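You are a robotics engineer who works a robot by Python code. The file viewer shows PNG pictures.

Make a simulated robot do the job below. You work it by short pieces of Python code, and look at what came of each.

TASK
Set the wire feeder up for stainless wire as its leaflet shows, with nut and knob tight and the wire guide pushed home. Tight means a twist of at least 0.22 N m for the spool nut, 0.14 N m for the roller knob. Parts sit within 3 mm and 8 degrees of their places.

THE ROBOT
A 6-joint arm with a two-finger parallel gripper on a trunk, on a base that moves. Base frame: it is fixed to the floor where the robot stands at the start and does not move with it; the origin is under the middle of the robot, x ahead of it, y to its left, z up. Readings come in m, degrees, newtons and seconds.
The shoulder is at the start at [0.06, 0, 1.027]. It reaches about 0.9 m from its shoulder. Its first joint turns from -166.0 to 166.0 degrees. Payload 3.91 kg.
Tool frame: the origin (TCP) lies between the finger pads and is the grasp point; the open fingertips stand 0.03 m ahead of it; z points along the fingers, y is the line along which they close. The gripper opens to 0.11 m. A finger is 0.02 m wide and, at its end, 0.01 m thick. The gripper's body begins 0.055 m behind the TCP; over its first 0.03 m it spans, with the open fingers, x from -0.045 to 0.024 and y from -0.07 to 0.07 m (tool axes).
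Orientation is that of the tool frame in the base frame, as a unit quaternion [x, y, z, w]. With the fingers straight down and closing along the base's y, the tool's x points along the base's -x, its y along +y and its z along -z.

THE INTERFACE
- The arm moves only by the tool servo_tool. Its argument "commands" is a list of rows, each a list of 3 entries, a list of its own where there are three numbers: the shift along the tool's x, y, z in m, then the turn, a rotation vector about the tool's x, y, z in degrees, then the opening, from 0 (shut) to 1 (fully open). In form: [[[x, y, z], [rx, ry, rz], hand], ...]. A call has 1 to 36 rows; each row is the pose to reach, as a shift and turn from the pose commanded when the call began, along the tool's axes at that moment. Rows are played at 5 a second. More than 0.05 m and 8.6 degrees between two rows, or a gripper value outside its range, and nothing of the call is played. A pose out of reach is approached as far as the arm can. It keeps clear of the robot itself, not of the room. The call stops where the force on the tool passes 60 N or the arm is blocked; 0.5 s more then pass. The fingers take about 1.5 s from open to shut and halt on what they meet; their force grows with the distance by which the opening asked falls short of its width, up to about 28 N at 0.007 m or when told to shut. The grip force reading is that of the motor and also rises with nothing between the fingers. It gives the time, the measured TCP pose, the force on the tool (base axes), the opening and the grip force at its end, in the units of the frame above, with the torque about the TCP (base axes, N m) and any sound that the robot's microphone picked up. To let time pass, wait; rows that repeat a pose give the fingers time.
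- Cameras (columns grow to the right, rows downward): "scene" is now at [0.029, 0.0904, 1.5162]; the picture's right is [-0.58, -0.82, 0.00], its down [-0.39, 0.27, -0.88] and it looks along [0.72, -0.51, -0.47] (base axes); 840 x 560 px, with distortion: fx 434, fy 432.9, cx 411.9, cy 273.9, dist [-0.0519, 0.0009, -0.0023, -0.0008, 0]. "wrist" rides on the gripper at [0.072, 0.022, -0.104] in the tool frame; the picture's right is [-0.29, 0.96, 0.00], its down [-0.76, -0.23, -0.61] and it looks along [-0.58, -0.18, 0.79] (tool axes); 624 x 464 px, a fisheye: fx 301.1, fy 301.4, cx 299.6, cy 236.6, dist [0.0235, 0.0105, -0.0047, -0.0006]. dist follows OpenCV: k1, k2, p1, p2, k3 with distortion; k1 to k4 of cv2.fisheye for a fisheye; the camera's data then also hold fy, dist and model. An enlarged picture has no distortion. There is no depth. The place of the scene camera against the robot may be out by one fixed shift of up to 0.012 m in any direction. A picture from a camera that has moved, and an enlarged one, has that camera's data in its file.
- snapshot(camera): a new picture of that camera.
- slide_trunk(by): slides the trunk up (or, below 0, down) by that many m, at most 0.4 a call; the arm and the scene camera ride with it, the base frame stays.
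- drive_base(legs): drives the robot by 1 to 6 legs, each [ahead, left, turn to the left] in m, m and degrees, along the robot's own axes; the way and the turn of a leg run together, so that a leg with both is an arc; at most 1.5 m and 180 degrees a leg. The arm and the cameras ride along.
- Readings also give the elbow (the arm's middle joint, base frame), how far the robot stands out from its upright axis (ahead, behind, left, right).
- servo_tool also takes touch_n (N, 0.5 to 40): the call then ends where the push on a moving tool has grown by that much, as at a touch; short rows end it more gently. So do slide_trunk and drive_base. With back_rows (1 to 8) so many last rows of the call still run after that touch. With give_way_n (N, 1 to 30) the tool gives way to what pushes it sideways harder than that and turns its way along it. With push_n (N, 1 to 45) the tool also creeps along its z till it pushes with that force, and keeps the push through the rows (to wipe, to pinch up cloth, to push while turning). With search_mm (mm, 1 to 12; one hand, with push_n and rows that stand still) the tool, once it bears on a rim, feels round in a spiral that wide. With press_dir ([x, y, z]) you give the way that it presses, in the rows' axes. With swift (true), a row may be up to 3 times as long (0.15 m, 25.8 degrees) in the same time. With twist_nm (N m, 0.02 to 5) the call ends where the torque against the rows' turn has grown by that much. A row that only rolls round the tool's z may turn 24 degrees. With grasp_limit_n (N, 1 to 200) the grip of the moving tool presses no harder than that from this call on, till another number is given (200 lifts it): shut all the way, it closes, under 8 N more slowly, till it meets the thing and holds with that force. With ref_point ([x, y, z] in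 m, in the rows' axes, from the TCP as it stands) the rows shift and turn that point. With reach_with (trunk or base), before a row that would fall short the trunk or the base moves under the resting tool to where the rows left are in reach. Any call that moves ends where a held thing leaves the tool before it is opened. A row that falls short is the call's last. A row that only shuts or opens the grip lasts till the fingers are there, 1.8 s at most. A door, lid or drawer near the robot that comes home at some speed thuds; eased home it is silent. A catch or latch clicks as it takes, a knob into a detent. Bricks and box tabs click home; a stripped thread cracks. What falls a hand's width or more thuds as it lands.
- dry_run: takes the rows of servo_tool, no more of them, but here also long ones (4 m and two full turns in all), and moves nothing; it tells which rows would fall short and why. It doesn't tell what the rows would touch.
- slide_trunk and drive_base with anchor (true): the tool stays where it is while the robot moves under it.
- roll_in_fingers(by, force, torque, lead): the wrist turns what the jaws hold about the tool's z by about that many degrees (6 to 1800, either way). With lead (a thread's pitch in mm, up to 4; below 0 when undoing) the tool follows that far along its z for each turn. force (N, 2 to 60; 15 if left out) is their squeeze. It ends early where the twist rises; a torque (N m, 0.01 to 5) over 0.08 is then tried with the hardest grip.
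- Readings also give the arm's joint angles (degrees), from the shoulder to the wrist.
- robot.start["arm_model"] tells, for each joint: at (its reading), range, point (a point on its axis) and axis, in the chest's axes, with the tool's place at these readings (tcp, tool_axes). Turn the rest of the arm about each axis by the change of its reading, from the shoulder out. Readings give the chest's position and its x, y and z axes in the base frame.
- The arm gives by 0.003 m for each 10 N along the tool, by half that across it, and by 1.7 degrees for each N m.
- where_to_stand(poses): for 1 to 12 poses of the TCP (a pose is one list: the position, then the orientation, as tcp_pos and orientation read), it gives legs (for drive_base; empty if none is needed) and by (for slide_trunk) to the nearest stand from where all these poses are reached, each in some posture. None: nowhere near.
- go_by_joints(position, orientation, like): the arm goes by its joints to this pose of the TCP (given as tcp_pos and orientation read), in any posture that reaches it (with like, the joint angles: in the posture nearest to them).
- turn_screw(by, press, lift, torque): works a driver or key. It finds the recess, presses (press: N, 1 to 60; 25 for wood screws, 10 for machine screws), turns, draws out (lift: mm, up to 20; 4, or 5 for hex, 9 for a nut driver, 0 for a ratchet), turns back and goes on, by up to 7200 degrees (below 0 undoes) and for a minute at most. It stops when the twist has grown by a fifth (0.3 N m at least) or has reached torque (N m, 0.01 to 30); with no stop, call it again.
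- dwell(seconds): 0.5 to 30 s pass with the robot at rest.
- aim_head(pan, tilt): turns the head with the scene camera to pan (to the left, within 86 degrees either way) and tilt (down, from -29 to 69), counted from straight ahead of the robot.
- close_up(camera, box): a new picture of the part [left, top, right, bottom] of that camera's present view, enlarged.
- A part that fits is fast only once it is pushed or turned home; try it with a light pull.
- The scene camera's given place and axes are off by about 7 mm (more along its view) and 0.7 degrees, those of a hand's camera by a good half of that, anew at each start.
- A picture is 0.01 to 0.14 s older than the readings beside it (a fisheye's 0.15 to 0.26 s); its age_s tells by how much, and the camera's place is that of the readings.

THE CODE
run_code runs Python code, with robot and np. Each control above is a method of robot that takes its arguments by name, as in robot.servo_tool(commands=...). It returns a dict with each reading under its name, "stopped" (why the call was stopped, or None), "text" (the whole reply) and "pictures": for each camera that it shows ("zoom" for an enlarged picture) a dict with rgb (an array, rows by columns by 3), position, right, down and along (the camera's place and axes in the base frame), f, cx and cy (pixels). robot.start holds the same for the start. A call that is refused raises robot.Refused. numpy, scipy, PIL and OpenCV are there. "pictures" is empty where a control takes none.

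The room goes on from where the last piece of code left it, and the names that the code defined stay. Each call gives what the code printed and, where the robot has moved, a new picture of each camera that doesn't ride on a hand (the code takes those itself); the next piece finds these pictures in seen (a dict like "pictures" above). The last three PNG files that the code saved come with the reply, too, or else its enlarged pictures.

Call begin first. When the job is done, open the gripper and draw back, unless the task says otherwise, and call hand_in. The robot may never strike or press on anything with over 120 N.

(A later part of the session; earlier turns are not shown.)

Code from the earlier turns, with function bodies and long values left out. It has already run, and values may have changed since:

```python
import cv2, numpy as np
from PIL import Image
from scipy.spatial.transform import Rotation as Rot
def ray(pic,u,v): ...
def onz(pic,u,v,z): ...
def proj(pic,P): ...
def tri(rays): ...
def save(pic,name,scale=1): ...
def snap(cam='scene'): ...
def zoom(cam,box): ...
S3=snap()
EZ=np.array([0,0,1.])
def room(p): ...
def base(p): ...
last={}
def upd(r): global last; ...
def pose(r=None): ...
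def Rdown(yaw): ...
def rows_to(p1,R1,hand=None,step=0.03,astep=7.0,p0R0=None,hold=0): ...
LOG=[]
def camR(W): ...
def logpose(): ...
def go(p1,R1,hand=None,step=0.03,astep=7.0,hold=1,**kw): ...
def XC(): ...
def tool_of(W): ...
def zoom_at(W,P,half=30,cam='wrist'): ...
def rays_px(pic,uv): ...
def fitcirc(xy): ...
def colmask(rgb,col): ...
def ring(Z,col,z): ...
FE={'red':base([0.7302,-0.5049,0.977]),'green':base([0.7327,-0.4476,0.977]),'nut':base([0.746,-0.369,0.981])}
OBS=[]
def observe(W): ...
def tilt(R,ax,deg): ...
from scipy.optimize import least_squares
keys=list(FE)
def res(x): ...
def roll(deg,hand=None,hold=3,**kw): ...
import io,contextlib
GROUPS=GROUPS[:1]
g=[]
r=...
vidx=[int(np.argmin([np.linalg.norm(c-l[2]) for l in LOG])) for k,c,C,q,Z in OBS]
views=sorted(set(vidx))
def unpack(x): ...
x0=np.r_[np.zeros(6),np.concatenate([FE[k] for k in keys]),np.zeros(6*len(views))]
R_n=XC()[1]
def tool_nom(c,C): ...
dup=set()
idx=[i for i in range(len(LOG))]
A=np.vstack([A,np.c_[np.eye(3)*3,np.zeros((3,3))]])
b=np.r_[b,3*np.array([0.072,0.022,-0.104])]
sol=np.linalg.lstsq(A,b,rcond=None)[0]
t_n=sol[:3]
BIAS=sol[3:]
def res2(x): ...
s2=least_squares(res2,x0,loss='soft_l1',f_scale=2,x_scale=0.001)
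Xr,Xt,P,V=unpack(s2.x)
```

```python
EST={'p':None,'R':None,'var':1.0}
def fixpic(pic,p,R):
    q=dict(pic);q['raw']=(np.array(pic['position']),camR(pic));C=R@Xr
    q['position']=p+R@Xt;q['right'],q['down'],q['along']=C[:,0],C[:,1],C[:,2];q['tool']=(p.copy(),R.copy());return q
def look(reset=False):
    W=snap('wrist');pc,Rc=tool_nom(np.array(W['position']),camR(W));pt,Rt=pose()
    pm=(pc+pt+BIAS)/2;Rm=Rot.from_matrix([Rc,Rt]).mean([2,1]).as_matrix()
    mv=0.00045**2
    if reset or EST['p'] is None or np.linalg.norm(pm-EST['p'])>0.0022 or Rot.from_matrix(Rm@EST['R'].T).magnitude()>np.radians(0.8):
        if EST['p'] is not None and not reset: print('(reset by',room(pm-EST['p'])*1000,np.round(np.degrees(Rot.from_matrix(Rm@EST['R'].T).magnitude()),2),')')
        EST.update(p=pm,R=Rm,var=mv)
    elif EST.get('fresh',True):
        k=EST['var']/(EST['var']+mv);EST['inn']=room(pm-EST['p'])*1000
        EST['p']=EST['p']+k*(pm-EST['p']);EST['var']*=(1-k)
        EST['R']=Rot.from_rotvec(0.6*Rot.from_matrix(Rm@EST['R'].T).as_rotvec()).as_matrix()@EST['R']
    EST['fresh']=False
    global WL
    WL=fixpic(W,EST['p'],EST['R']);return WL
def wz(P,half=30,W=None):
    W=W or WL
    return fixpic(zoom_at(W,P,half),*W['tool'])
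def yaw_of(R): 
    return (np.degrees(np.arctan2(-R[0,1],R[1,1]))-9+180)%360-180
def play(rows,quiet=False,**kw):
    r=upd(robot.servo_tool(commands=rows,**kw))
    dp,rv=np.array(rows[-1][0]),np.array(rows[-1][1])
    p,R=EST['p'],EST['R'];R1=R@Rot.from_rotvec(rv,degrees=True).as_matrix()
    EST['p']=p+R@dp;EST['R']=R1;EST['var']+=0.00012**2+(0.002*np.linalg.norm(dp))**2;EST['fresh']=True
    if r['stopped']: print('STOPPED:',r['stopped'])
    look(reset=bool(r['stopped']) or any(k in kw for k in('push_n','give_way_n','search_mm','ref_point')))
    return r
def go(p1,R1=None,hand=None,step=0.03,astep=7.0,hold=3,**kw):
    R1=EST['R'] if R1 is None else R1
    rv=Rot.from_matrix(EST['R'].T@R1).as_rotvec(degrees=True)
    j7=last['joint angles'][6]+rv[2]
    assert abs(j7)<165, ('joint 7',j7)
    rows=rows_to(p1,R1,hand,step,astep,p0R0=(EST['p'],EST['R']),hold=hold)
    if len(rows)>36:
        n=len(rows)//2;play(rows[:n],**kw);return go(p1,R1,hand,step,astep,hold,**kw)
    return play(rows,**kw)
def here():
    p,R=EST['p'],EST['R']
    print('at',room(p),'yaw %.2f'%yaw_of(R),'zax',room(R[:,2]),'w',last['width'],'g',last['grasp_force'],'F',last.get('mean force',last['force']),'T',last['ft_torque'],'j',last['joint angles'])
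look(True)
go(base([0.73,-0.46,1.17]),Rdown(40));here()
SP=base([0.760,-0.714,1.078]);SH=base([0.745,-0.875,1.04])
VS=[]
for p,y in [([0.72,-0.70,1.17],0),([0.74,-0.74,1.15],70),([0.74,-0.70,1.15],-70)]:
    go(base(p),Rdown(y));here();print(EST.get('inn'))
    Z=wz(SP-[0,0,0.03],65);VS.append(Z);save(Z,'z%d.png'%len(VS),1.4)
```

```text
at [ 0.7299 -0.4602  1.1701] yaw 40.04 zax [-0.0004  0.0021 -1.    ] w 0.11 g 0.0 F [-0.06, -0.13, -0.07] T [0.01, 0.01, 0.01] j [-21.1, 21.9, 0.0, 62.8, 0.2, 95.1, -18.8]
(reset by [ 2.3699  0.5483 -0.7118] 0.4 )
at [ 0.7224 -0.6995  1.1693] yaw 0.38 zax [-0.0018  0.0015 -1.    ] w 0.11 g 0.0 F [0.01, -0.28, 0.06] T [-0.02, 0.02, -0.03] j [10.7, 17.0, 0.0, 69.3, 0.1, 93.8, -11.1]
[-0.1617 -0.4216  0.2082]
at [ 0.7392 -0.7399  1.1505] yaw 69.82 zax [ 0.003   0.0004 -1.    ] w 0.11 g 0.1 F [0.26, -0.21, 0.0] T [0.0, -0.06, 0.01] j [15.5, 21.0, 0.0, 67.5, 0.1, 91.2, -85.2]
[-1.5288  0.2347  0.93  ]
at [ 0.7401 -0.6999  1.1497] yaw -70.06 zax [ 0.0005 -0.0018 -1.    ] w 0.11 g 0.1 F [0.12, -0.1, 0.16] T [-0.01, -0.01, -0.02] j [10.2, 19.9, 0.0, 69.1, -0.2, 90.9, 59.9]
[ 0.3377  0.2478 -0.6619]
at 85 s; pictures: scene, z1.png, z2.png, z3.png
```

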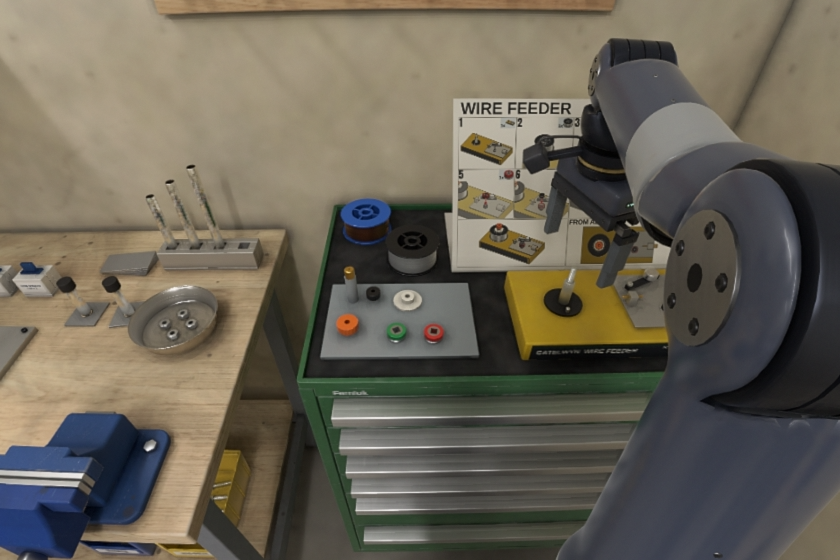

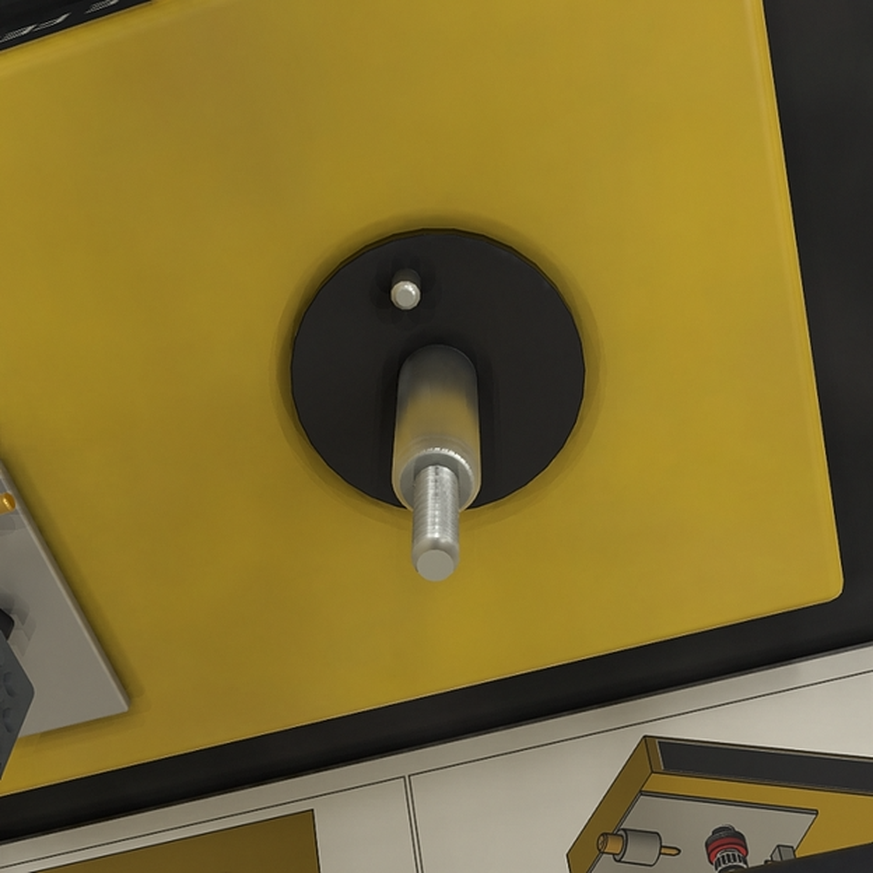

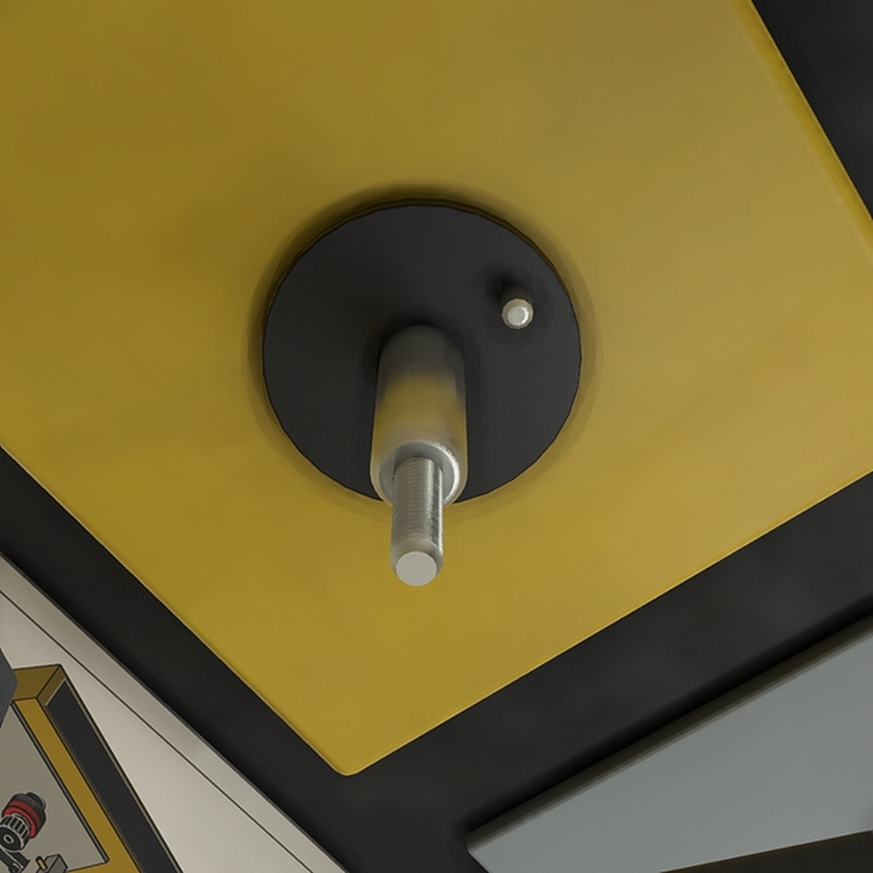

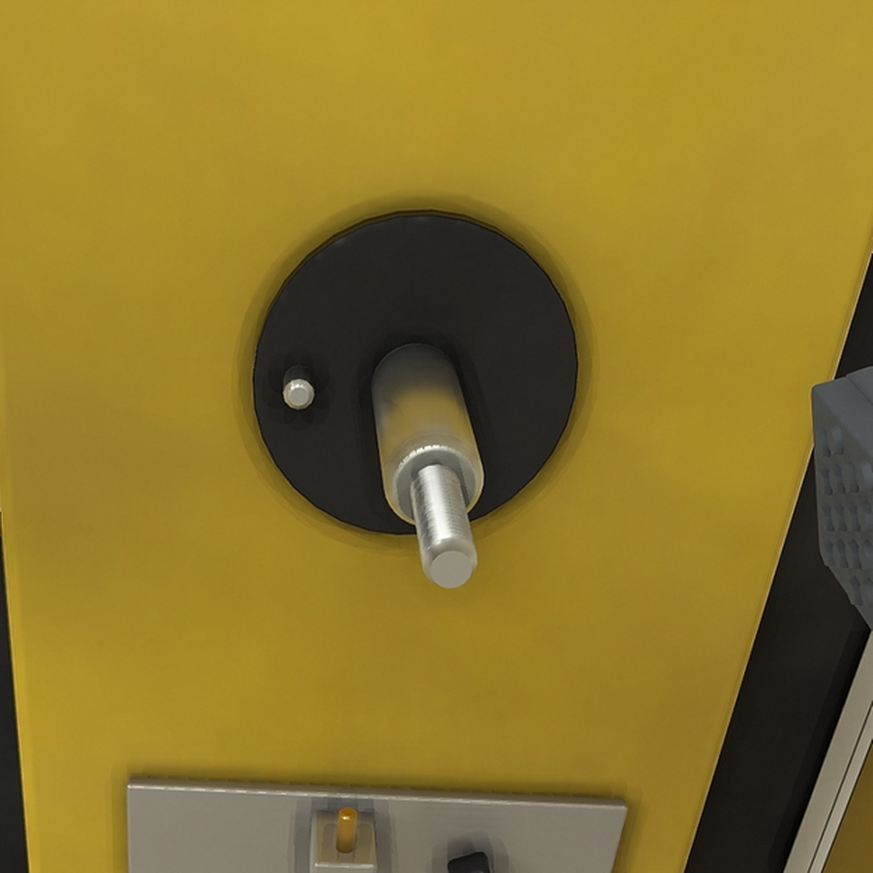

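```python
def T(pics,uvs,sc=1.4,name=''):
    p,e=tri([ray(Z,(u+.5)/sc-.5,(v+.5)/sc-.5) for Z,(u,v) in zip(pics,uvs)])
    print(name,room(p),np.round(np.array(e)*1000,2));return p
SP=T(VS,[(435,565),(416,568),(451,569)],name='stud top')
PIN=T(VS,[(406,295),(517,314),(299,394)],name='pin')
T(VS,[(437,481),(419,474),(439,483)],name='shoulder')
T(VS,[(437,372),(421,355),(416,376)],name='disc')
print(room(PIN-SP),np.degrees(np.arctan2(*room(PIN-SP)[[1,0]])))
T(VS[:2],[(841,598),(347,774)],name='feeder corner')
VH=[]
for p,y in [([0.74,-0.85,1.12],-70),([0.73,-0.86,1.11],0),([0.75,-0.89,1.12],80)]:
    go(base(p),Rdown(y));here();print(EST.get('inn'))
    Z=wz(SH-[0,0,0.01],40);VH.append(Z);save(Z,'z%d.png'%len(VH),1.4)
    globals()['WH%d'%len(VH)]=WL
    globals()['ZK%d'%len(VH)]=wz(base([0.76,-0.935,1.02]),55)
```

```text
stud top [ 0.7626 -0.7149  1.0807] [0.15 0.24 0.16]
pin [ 0.7412 -0.7149  1.016 ] [0.13 0.24 0.2 ]
shoulder [ 0.763  -0.7147  1.0513] [0.2  0.12 0.29]
disc [ 0.7629 -0.7149  1.0034] [0.29 0.19 0.11]
[-0.0214 -0.0001 -0.0647] -179.78722401468838
feeder corner [ 0.84   -0.6413  1.0038] [0.42 0.42]
at [ 0.7408 -0.8503  1.1197] yaw -70.02 zax [-0.0001  0.0001 -1.    ] w 0.11 g 0.1 F [-0.25, -0.47, -0.12] T [0.01, -0.03, -0.04] j [28.1, 28.5, 0.0, 62.4, 0.1, 89.0, 41.9]
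[ 1.7735 -0.6644 -0.6949]
at [ 0.7295 -0.8599  1.1103] yaw -0.02 zax [-0.0017  0.0012 -1.    ] w 0.11 g 0.0 F [-0.06, -0.08, -0.09] T [-0.04, 0.04, -0.01] j [29.8, 27.9, 0.0, 64.8, 0.0, 87.4, -29.6]
[-1.4132  0.1882  0.9749]
at [ 0.75   -0.8903  1.1199] yaw 80.01 zax [ 0.0016  0.0002 -1.    ] w 0.11 g 0.1 F [0.31, 0.17, -0.47] T [-0.03, 0.01, 0.01] j [31.6, 33.2, 0.0, 55.4, 0.1, 91.3, -111.6]
[ 0.0828 -1.0322 -0.2175]
at 93 s; pictures: scene, z1.png, z2.png, z3.png
```

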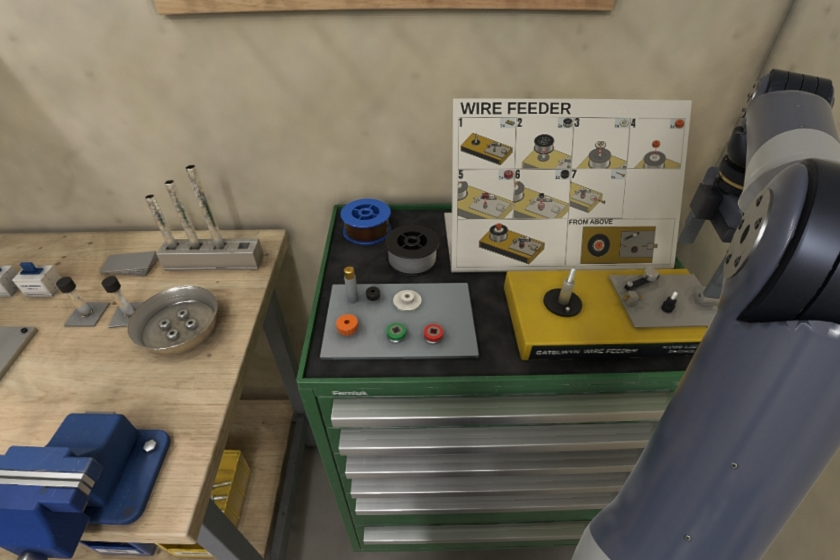

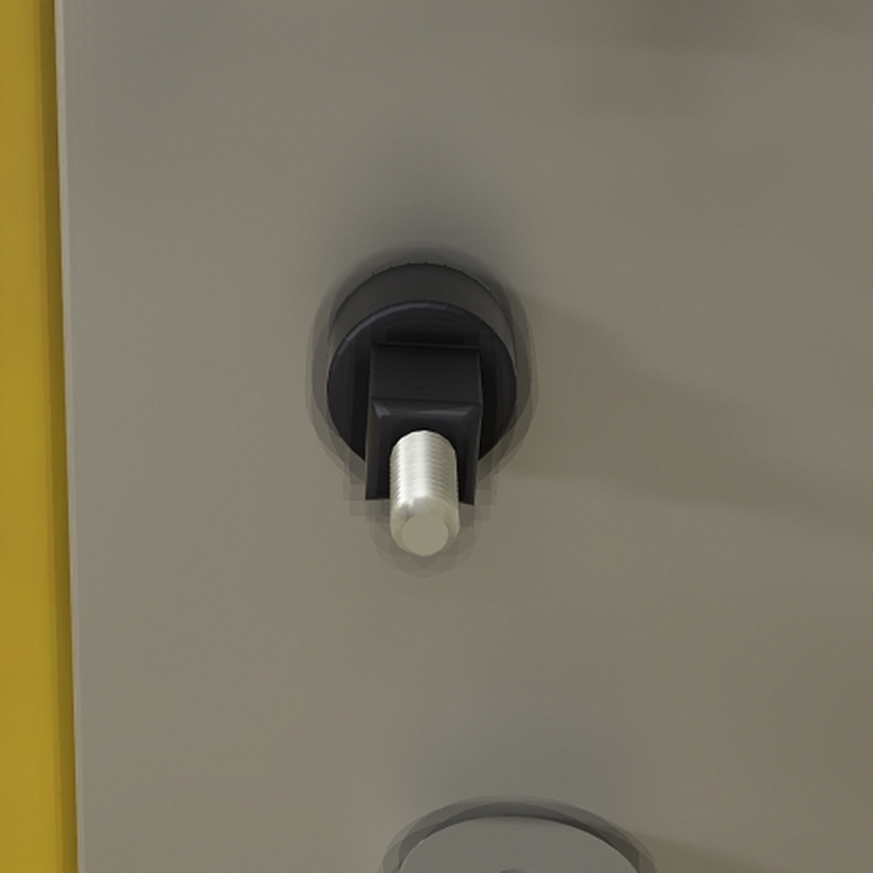

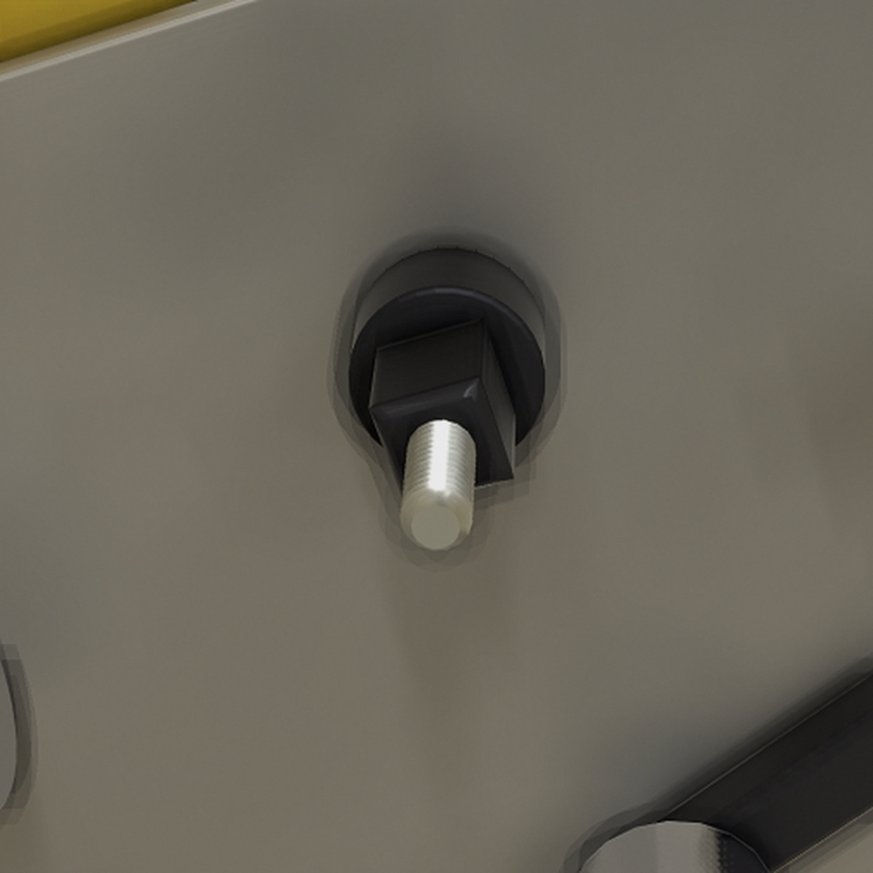

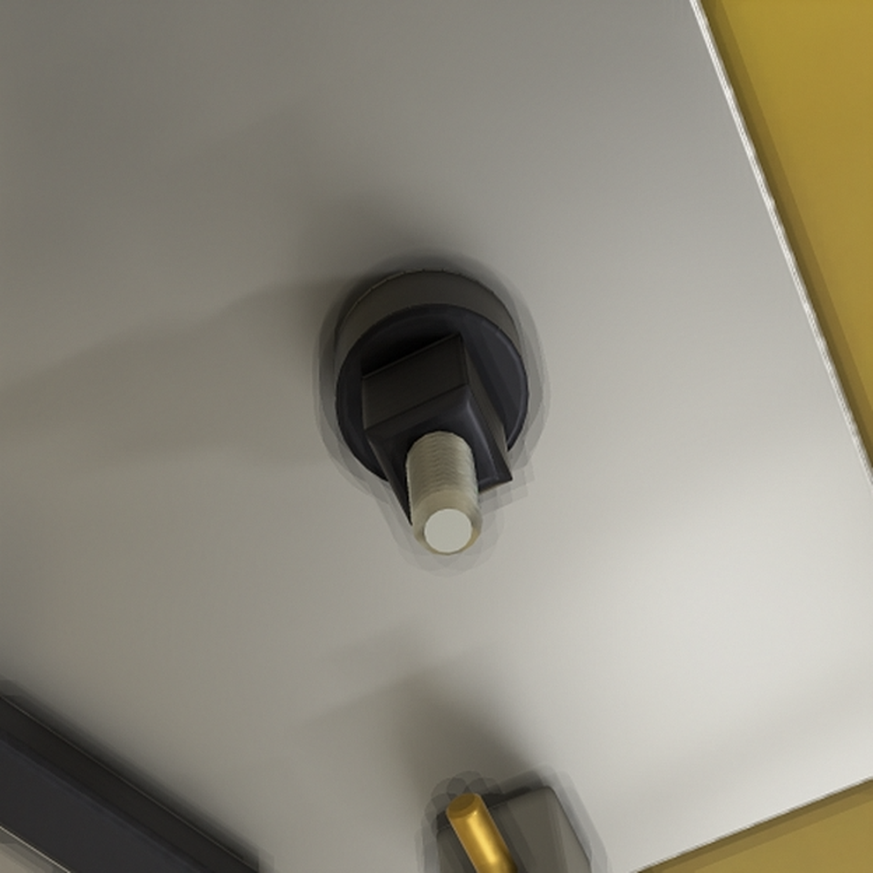

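```python
SH=T(VH,[(425,534),(435,527),(448,531)],name='shaft stud top')
T(VH,[(422,387),(447,375),(432,397)],name='collar top')
# square corners
T(VH[:2],[(372,401),(479,378)],name='sq corner -x+y')
T(VH[:2],[(482,405),(513,478)],name='sq corner +x+y')
T(VH[1:],[(370,408),(468,385)],name='sq corner -x-y')
for Z,uv in zip(VH,[[(372,401),(482,405),(474,504),(366,499)],[(370,408),(479,378),(513,478)],[(365,430),(468,385),(512,479)]]):
    Q=np.array([room(onz(Z,(u+.5)/1.4-.5,(v+.5)/1.4-.5,1.031)) for u,v in uv]);print(Q[:,:2]);d=np.diff(Q,axis=0);print(np.degrees(np.arctan2(d[:,1],d[:,0])),np.linalg.norm(d,axis=1))
for Z,uv in [(VH[0],[(60,0),(79,872)]),(VH[2],[(692,0),(872,475)]),(VH[2],[(640,872),(872,776)])]:
    Q=np.array([room(onz(Z,(u+.5)/1.4-.5,(v+.5)/1.4-.5,1.008)) for u,v in uv]);d=np.diff(Q,axis=0);print(Q,np.degrees(np.arctan2(d[:,1],d[:,0])))
for i,Z in enumerate([ZK1,ZK2,ZK3]): save(Z,'k%d.png'%i,1.4)
```

```text
shaft stud top [ 0.744  -0.8748  1.0466] [0.06 0.06 0.08]
collar top [ 0.7439 -0.8747  1.0182] [0.06 0.12 0.11]
sq corner -x+y [ 0.739  -0.8698  1.0319] [0.08 0.08]
sq corner +x+y [ 0.7488 -0.8697  1.0317] [0. 0.]
sq corner -x-y [ 0.7391 -0.8796  1.0315] [0.02 0.02]
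[[ 0.739  -0.8703]
 [ 0.7488 -0.8701]
 [ 0.749  -0.88  ]
 [ 0.7391 -0.8801]]
[   1.4745  -89.1842 -179.2185] [0.0098 0.0099 0.0099]
[[ 0.7393 -0.8797]
 [ 0.7393 -0.8699]
 [ 0.7491 -0.8699]]
[90.1558  0.3597] [0.0098 0.0098]
[[ 0.749  -0.8796]
 [ 0.7392 -0.8794]
 [ 0.7392 -0.8696]]
[178.7454  90.221 ] [0.0098 0.0097]
[[ 0.7092 -0.8442  1.008 ]
 [ 0.7095 -0.9424  1.008 ]] [-89.8673]
[[ 0.71   -0.8939  1.008 ]
 [ 0.7093 -0.8439  1.008 ]] [90.7168]
[[ 0.7471 -0.8095  1.008 ]
 [ 0.72   -0.8102  1.008 ]] [-178.6346]
at 93 s; pictures: k0.png, k1.png, k2.png
```

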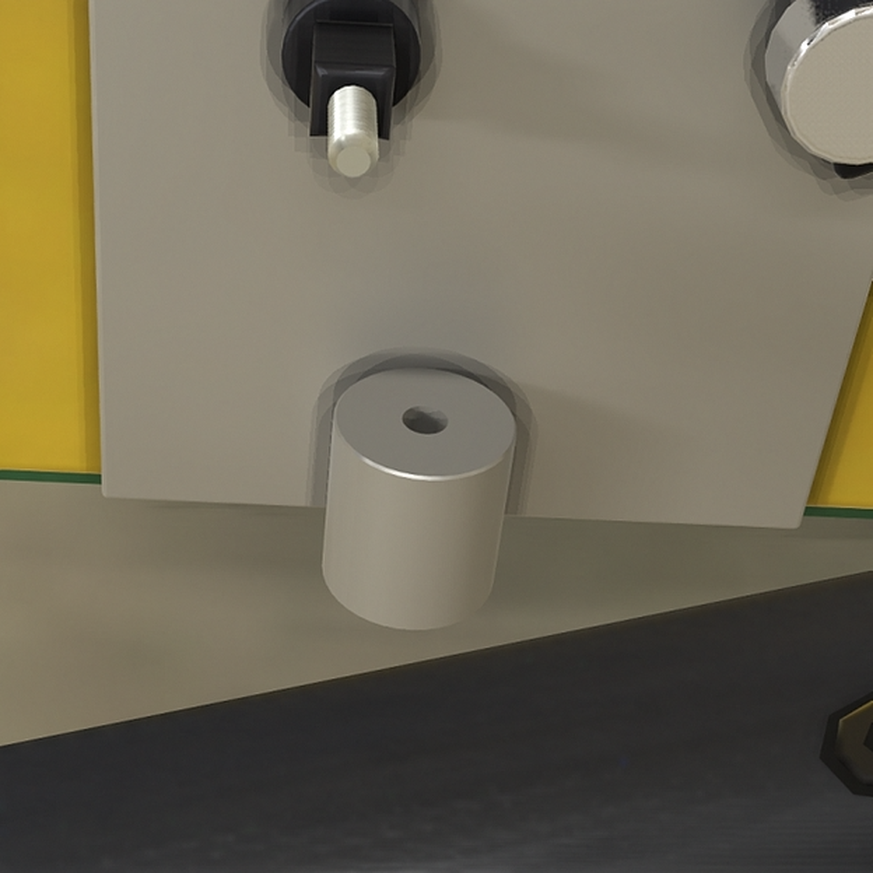

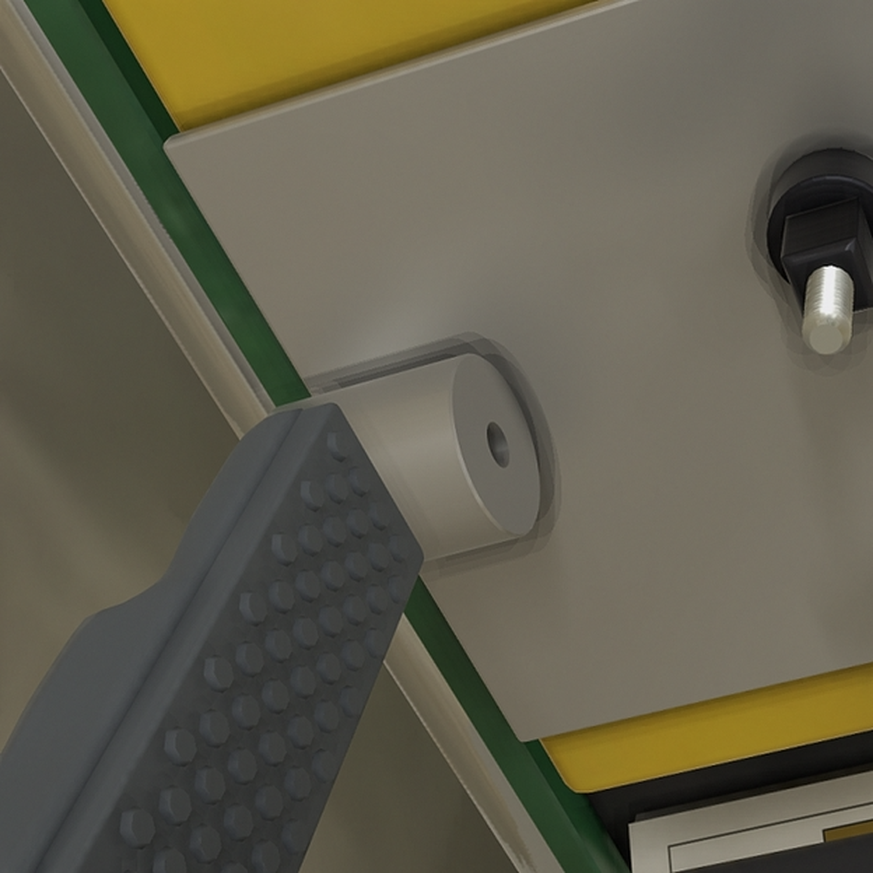

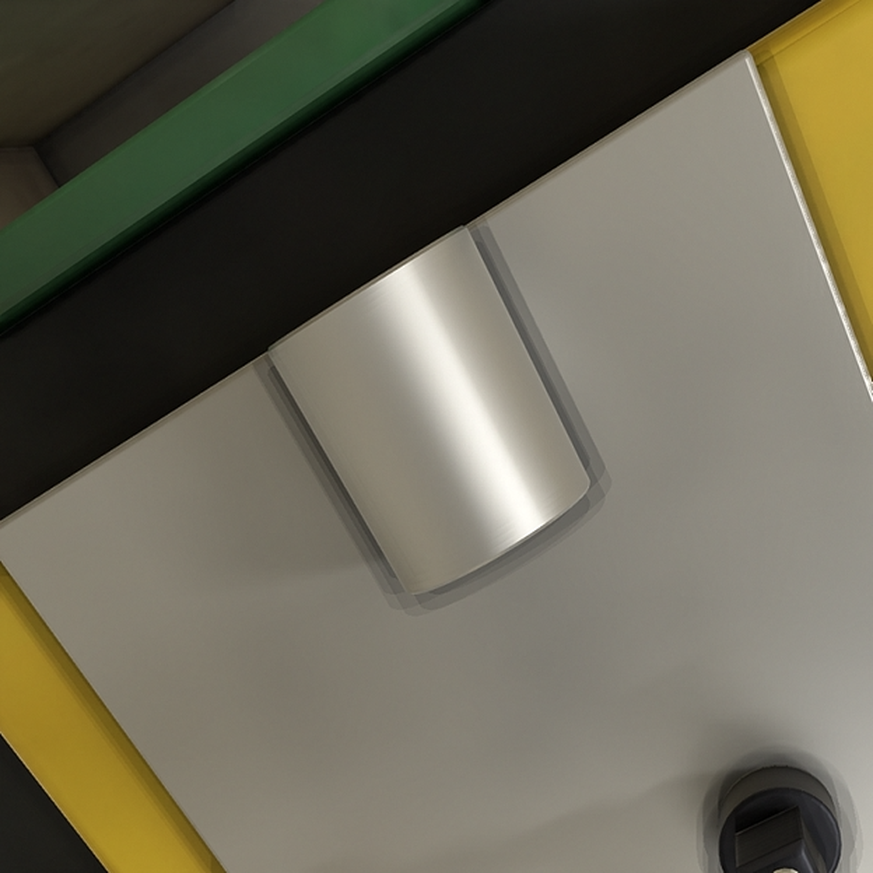

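```python
KI=T([ZK1,ZK2],[(425,420),(498,444)],name='socket inner')
T([ZK1,ZK2,ZK3],[(103,495),(167,146),(749,53)],name='plate corner front')
T([ZK1,ZK2],[(800,528),(524,741)],name='plate corner back')
print('wall floor',room(onz(ZK3,35/1.4,147/1.4,0)),room(onz(ZK3,230/1.4,0,0)),room(onz(S3,420,317,0)),room(onz(S3,230,330,0)))
save(WH3,'w.png',1.4)
```

```text
socket inner [ 0.7585 -0.9292  1.0236] [0.12 0.12]
plate corner front [ 0.71   -0.9587  1.0092] [0.25 0.4  0.21]
plate corner back [ 0.8236 -0.9577  1.0096] [0.35 0.35]
wall floor [ 1.118  -1.1357  0.    ] [ 0.9553 -1.1391  0.    ] [-0.1859 -1.145   0.    ] [ 0.6399 -1.1416 -0.    ]
at 93 s; pictures: w.png
```

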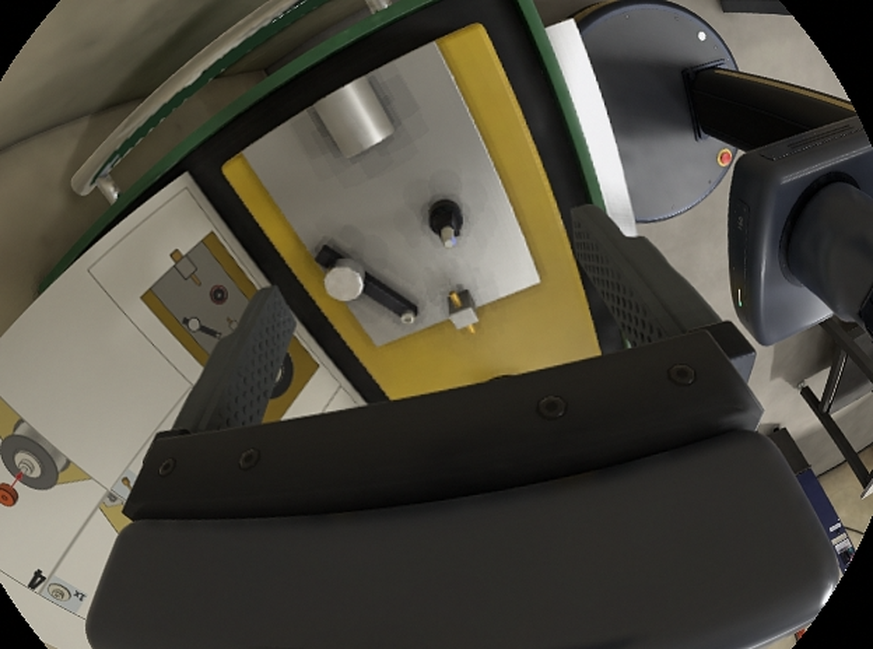

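```python
print(last['stands out'],room([*last['robot x, y, heading'][:2],0]))
go(base([0.75,-0.965,1.10]),Rdown(90));here();print(last['stands out'])
KO=base([0.7587,-0.959,1.0236])
ZK4=wz(KO,40);save(ZK4,'k0.png',1.4);save(WL,'w.png',1.4);WK4=WL
```

```text
[0.567, 0.296, 0.296, 0.362] [ 0.246  -0.6215  0.    ]
at [ 0.7498 -0.965   1.1   ] yaw 90.04 zax [-0.0012 -0.0017 -1.    ] w 0.11 g 0.0 F [0.11, -0.2, -0.05] T [0.01, 0.03, -0.01] j [38.2, 41.0, 0.0, 46.4, -0.2, 92.5, -128.2]
[0.565, 0.296, 0.296, 0.442]
at 95 s; pictures: scene, k0.png, w.png
```

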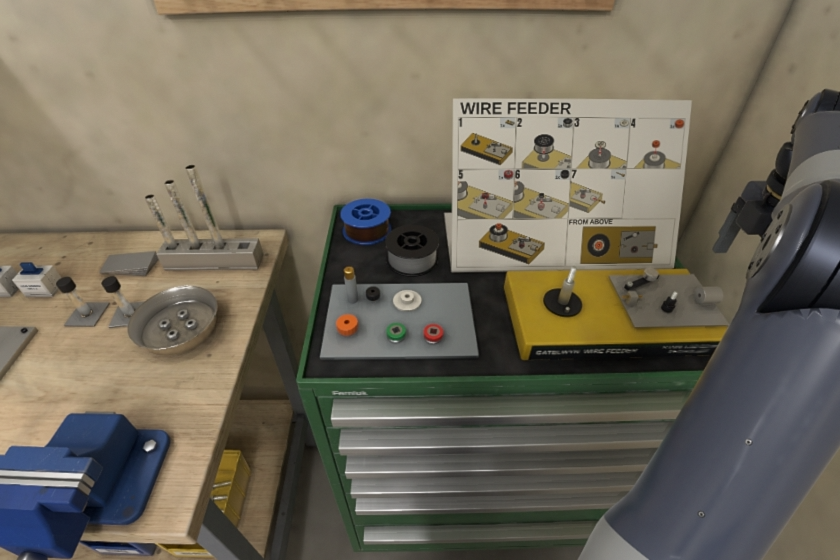

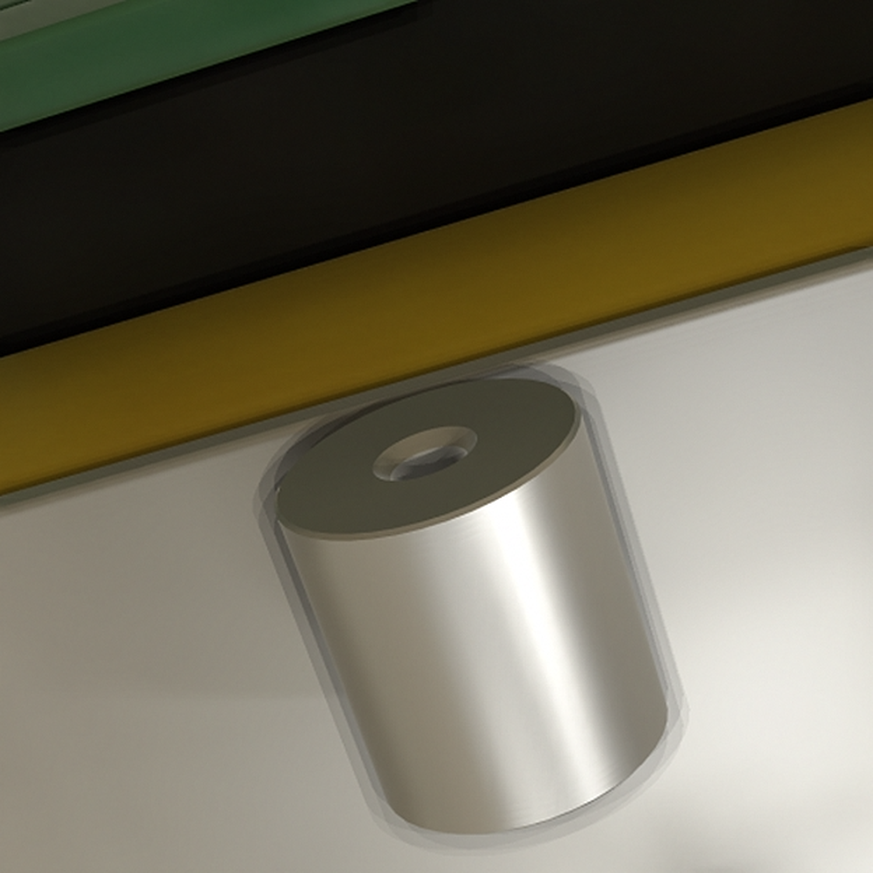

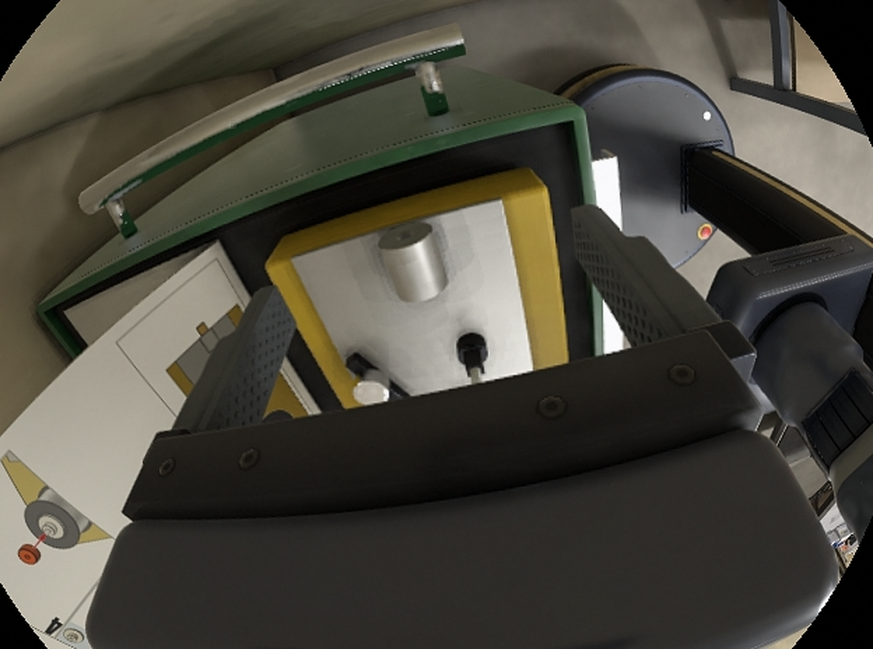

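```python
print(room(onz(ZK4,425/1.4,454/1.4,1.0236)), room(onz(WK4,276/1.4,76/1.4,0)), room(onz(WK4,500/1.4,10/1.4,0)))
go(base([0.72,-0.90,1.19]),Rdown(40))
go(base([0.76,-0.50,1.19]),Rdown(0))
SPL=base([0.925,-0.475,1.005])
VP=[]
for p,y in [([0.87,-0.46,1.15],0),([0.89,-0.45,1.15],-60),([0.90,-0.44,1.15],-95)]:
    go(base(p),Rdown(y));here()
    Z=wz(SPL,80);VP.append(Z);save(Z,'z%d.png'%len(VP),1.4)
```

```text
[ 0.7599 -0.9595  1.0236] [ 1.1202 -1.1118  0.    ] [ 0.4953 -1.103   0.    ]
at [ 0.8709 -0.4605  1.1501] yaw -0.09 zax [-0.001  0.003 -1.   ] w 0.11 g 0.0 F [0.49, -0.02, -0.03] T [0.0, -0.02, -0.04] j [-16.0, 47.2, 0.0, 27.3, 0.3, 105.4, 16.3]
at [ 0.8902 -0.4502  1.1499] yaw -59.98 zax [ 0.0024 -0.0009 -1.    ] w 0.11 g 0.1 F [0.29, -0.23, 0.11] T [0.01, -0.04, 0.01] j [-16.6, 53.4, 0.0, 16.3, -0.1, 110.0, 76.6]
at [ 0.8999 -0.44    1.1501] yaw -95.00 zax [-0.0017  0.0011 -1.    ] w 0.11 g 0.0 F [0.12, 0.01, -0.1] T [0.0, 0.02, 0.03] j [-17.2, 59.0, 0.0, 5.5, 0.1, 115.5, 112.3]
at 107 s; pictures: scene, z1.png, z2.png, z3.png
```

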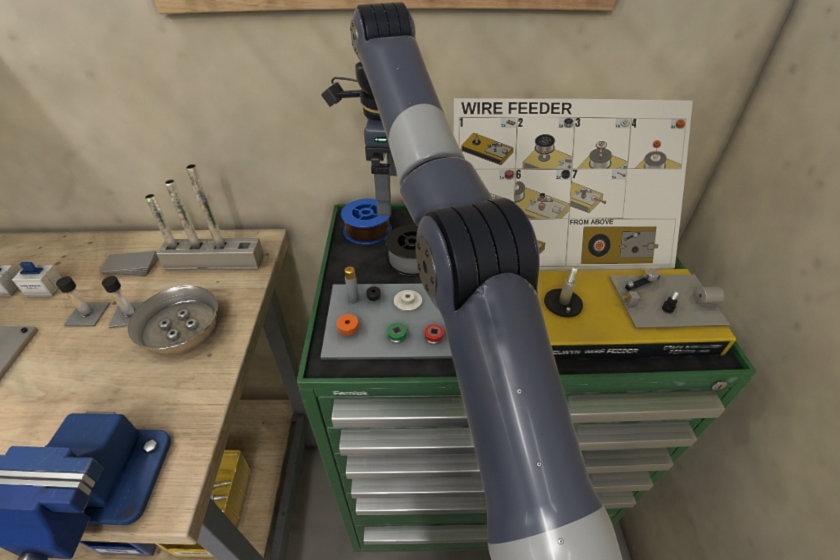

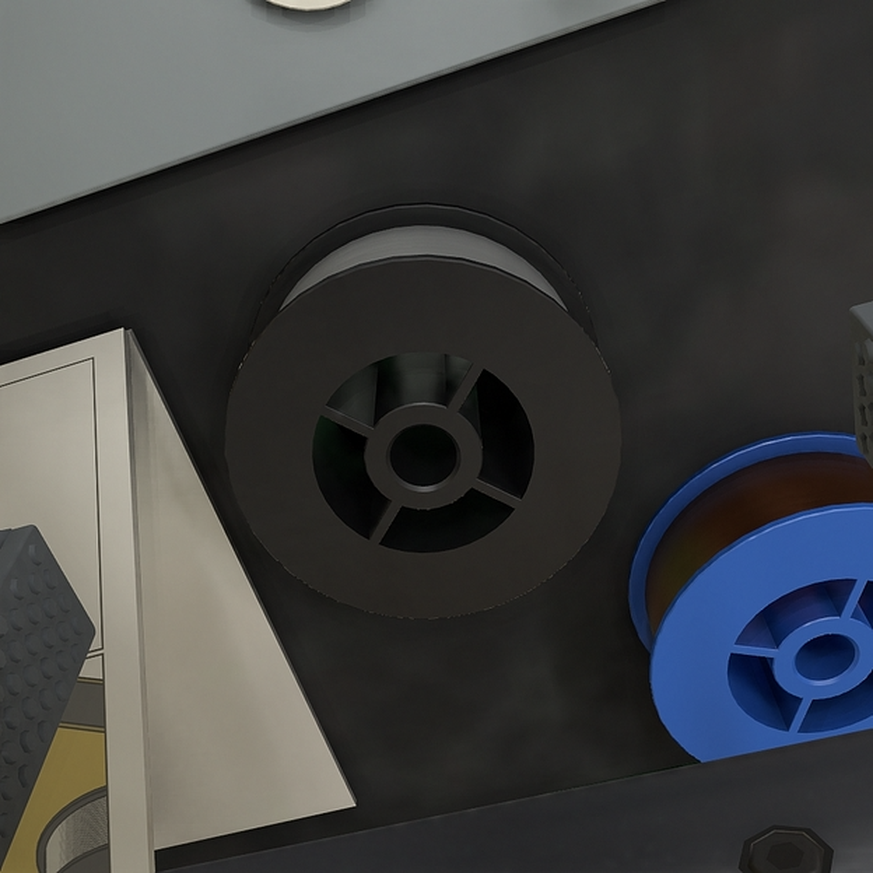

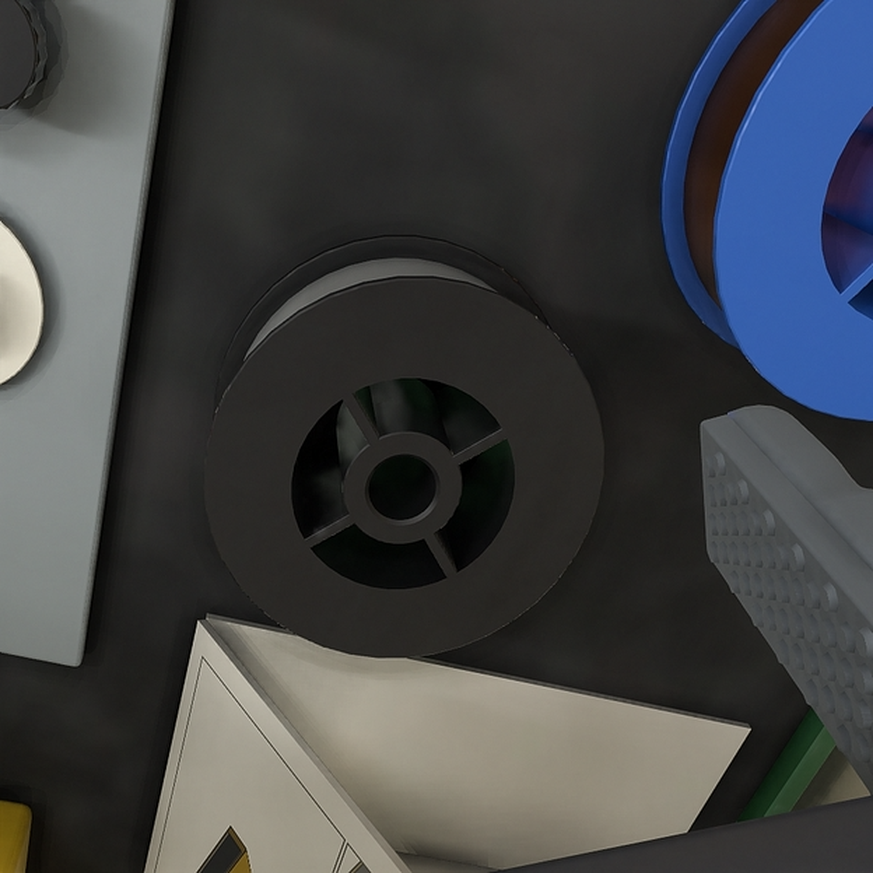

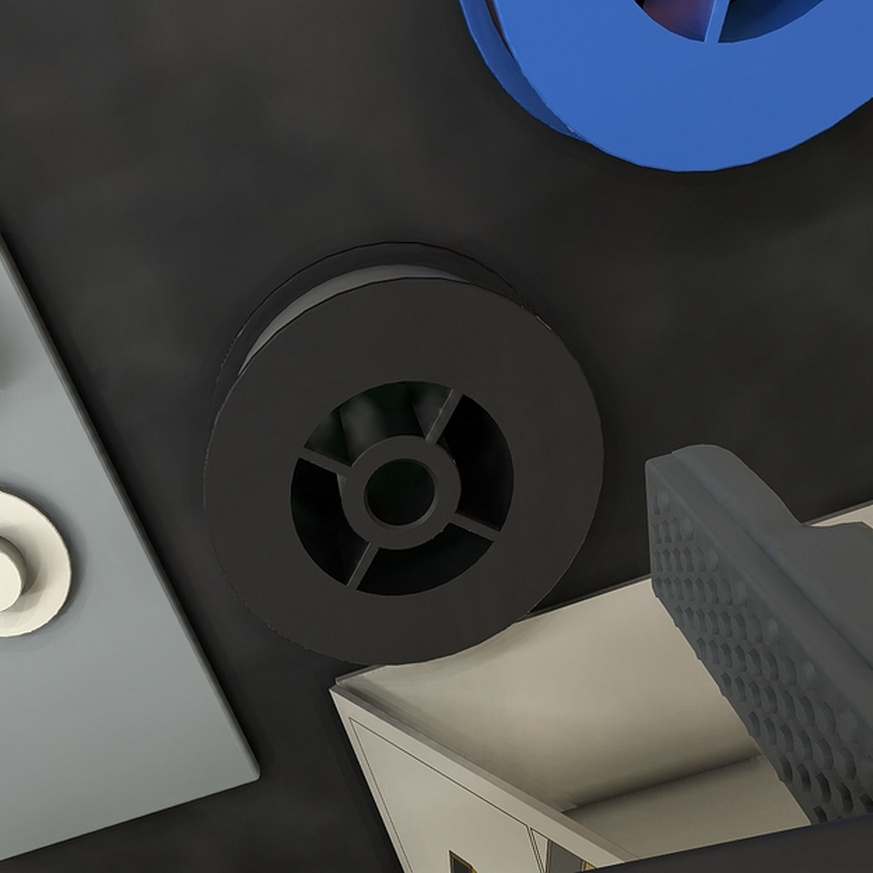

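```python
SPL=T(VP,[(424,456),(402,487),(400,492)],name='spool top centre')
def P2(Z,uv,z,sc=1.4): return np.array([room(onz(Z,(u+.5)/sc-.5,(v+.5)/sc-.5,z)) for u,v in uv])
z=SPL[2]
Q=P2(VP[2],[(456,391),(497,536),(351,587),(301,453)],z);c=room(SPL)
print('spokes',np.degrees(np.arctan2(*(Q-c)[:,[1,0]].T)),np.linalg.norm(Q-c,axis=1))
print(fitcirc(P2(VP[2],[(205,490),(420,278),(604,460),(385,665),(520,309),(270,630),(540,603)],z)[:,:2]))
T(VP,[(125,329),(203,619),(333,686)],name='leaflet corner')
T(VP[:2],[(355,805),(750,728)],name='leaflet foot rear')
print('blue',P2(VP[0],[(826,659)],z))
for zb in (0.958,0.96,0.962,0.964): print(zb,np.linalg.norm(P2(VP[0],[(410,204)],zb)[0,:2]-c[:2]))
T(VP[1:],[(79,665),(258,778)],name='tray corner')
go(base([0.80,-0.46,1.15]),Rdown(-70))
r=upd(robot.slide_trunk(by=0.10));look(True);here()
```

```text
spool top centre [ 0.9241 -0.4778  1.0032] [0.13 0.37 0.25]
spokes [  44.6186  -44.9961 -133.3979  136.7426] [0.0275 0.0287 0.0282 0.0271]
(array([ 0.9244, -0.4786]), np.float64(0.050018548525347324), 0.0003665191805005865)
leaflet corner [ 0.8845 -0.551   0.9626] [0.17 0.27 0.22]
leaflet foot rear [ 1.0716 -0.5473  0.9659] [0.29 0.29]
blue [[ 1.0191 -0.3848  1.0032]]
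0.958 0.04896218246713592
0.96 0.049500987855106024
0.962 0.050039869714693375
0.964 0.05057882560164361
tray corner [ 0.8483 -0.5764  0.9647] [0.01 0.01]
at [ 0.8007 -0.4596  1.2492] yaw -70.09 zax [-0.0024 -0.0011 -1.    ] w 0.11 g 0.0 F [-0.1, 0.3, 0.6] T [-0.01, 0.03, -0.03] j [-18.5, 33.4, 0.0, 49.8, -0.1, 96.9, 88.7]
at 110 s; pictures: scene
```

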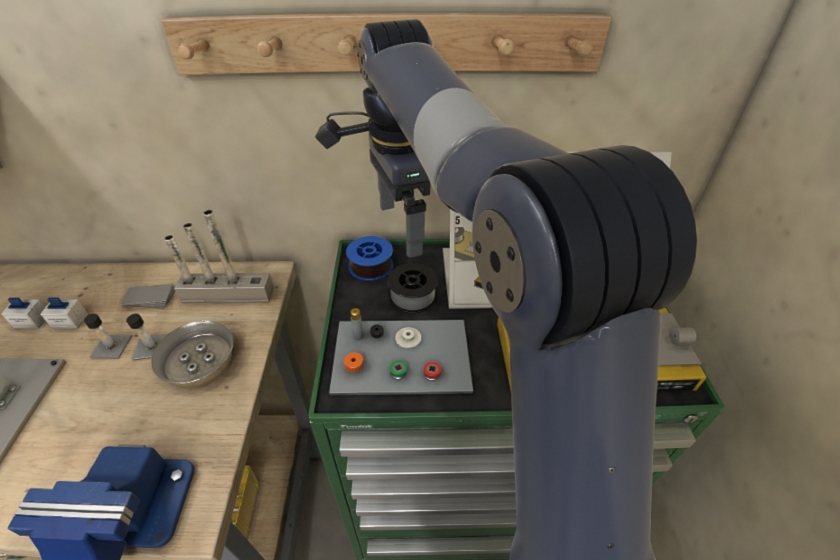

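```python
c=room(SPL)
go(base([c[0],c[1],1.10]),Rdown(-90));here()
go(base([c[0],c[1],1.05]),Rdown(-90));here()
def overlay(Z,circles=(),pts=(),sc=1.4,name='o.png',gain=1.0):
    im=cv2.resize(np.clip(Z['rgb']*gain,0,255).astype(np.uint8),None,fx=sc,fy=sc,interpolation=cv2.INTER_CUBIC)
    a=np.linspace(0,2*np.pi,60)
    for cc in circles:
        c0,rad=cc[:2];n=np.array(cc[2]) if len(cc)>2 else EZ
        e1=np.cross(n,[0.3,0.5,0.81]);e1/=np.linalg.norm(e1);e2=np.cross(n,e1)
        uv=(proj(Z,c0+rad*(np.cos(a)[:,None]*e1+np.sin(a)[:,None]*e2))+.5)*sc-.5
        for u,v in uv: cv2.circle(im,(int(round(u*8)),int(round(v*8))),8,(0,255,255),-1,cv2.LINE_AA,3)
    for P in pts:
        u,v=(proj(Z,P)[0]+.5)*sc-.5;cv2.drawMarker(im,(int(round(u)),int(round(v))),(255,0,255),cv2.MARKER_CROSS,14,1)
    Image.fromarray(im).save(name)
p=EST['p']
overlay(WL,[(np.r_[p[:2],SPL[2]],0.05),(np.r_[p[:2],SPL[2]],0.009)],name='w.png',gain=1.4)
Z=wz(SPL,50);overlay(Z,[(np.r_[p[:2],SPL[2]],0.0145),(np.r_[p[:2],SPL[2]],0.009)],gain=2)
```

```text
at [ 0.924  -0.4781  1.1008] yaw -89.89 zax [ 0.0044 -0.0012 -1.    ] w 0.11 g 0.0 F [0.23, -0.4, 0.01] T [-0.03, -0.03, -0.03] j [-13.3, 57.2, 0.0, 34.5, -0.2, 87.9, 103.1]
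at [ 0.9245 -0.4771  1.0501] yaw -90.01 zax [-0.0014  0.0023 -1.    ] w 0.11 g 0.0 F [0.44, -0.07, -0.3] T [-0.01, 0.02, 0.04] j [-13.3, 59.5, 0.0, 38.8, 0.3, 81.6, 103.3]
at 114 s; pictures: scene, w.png, o.png
```

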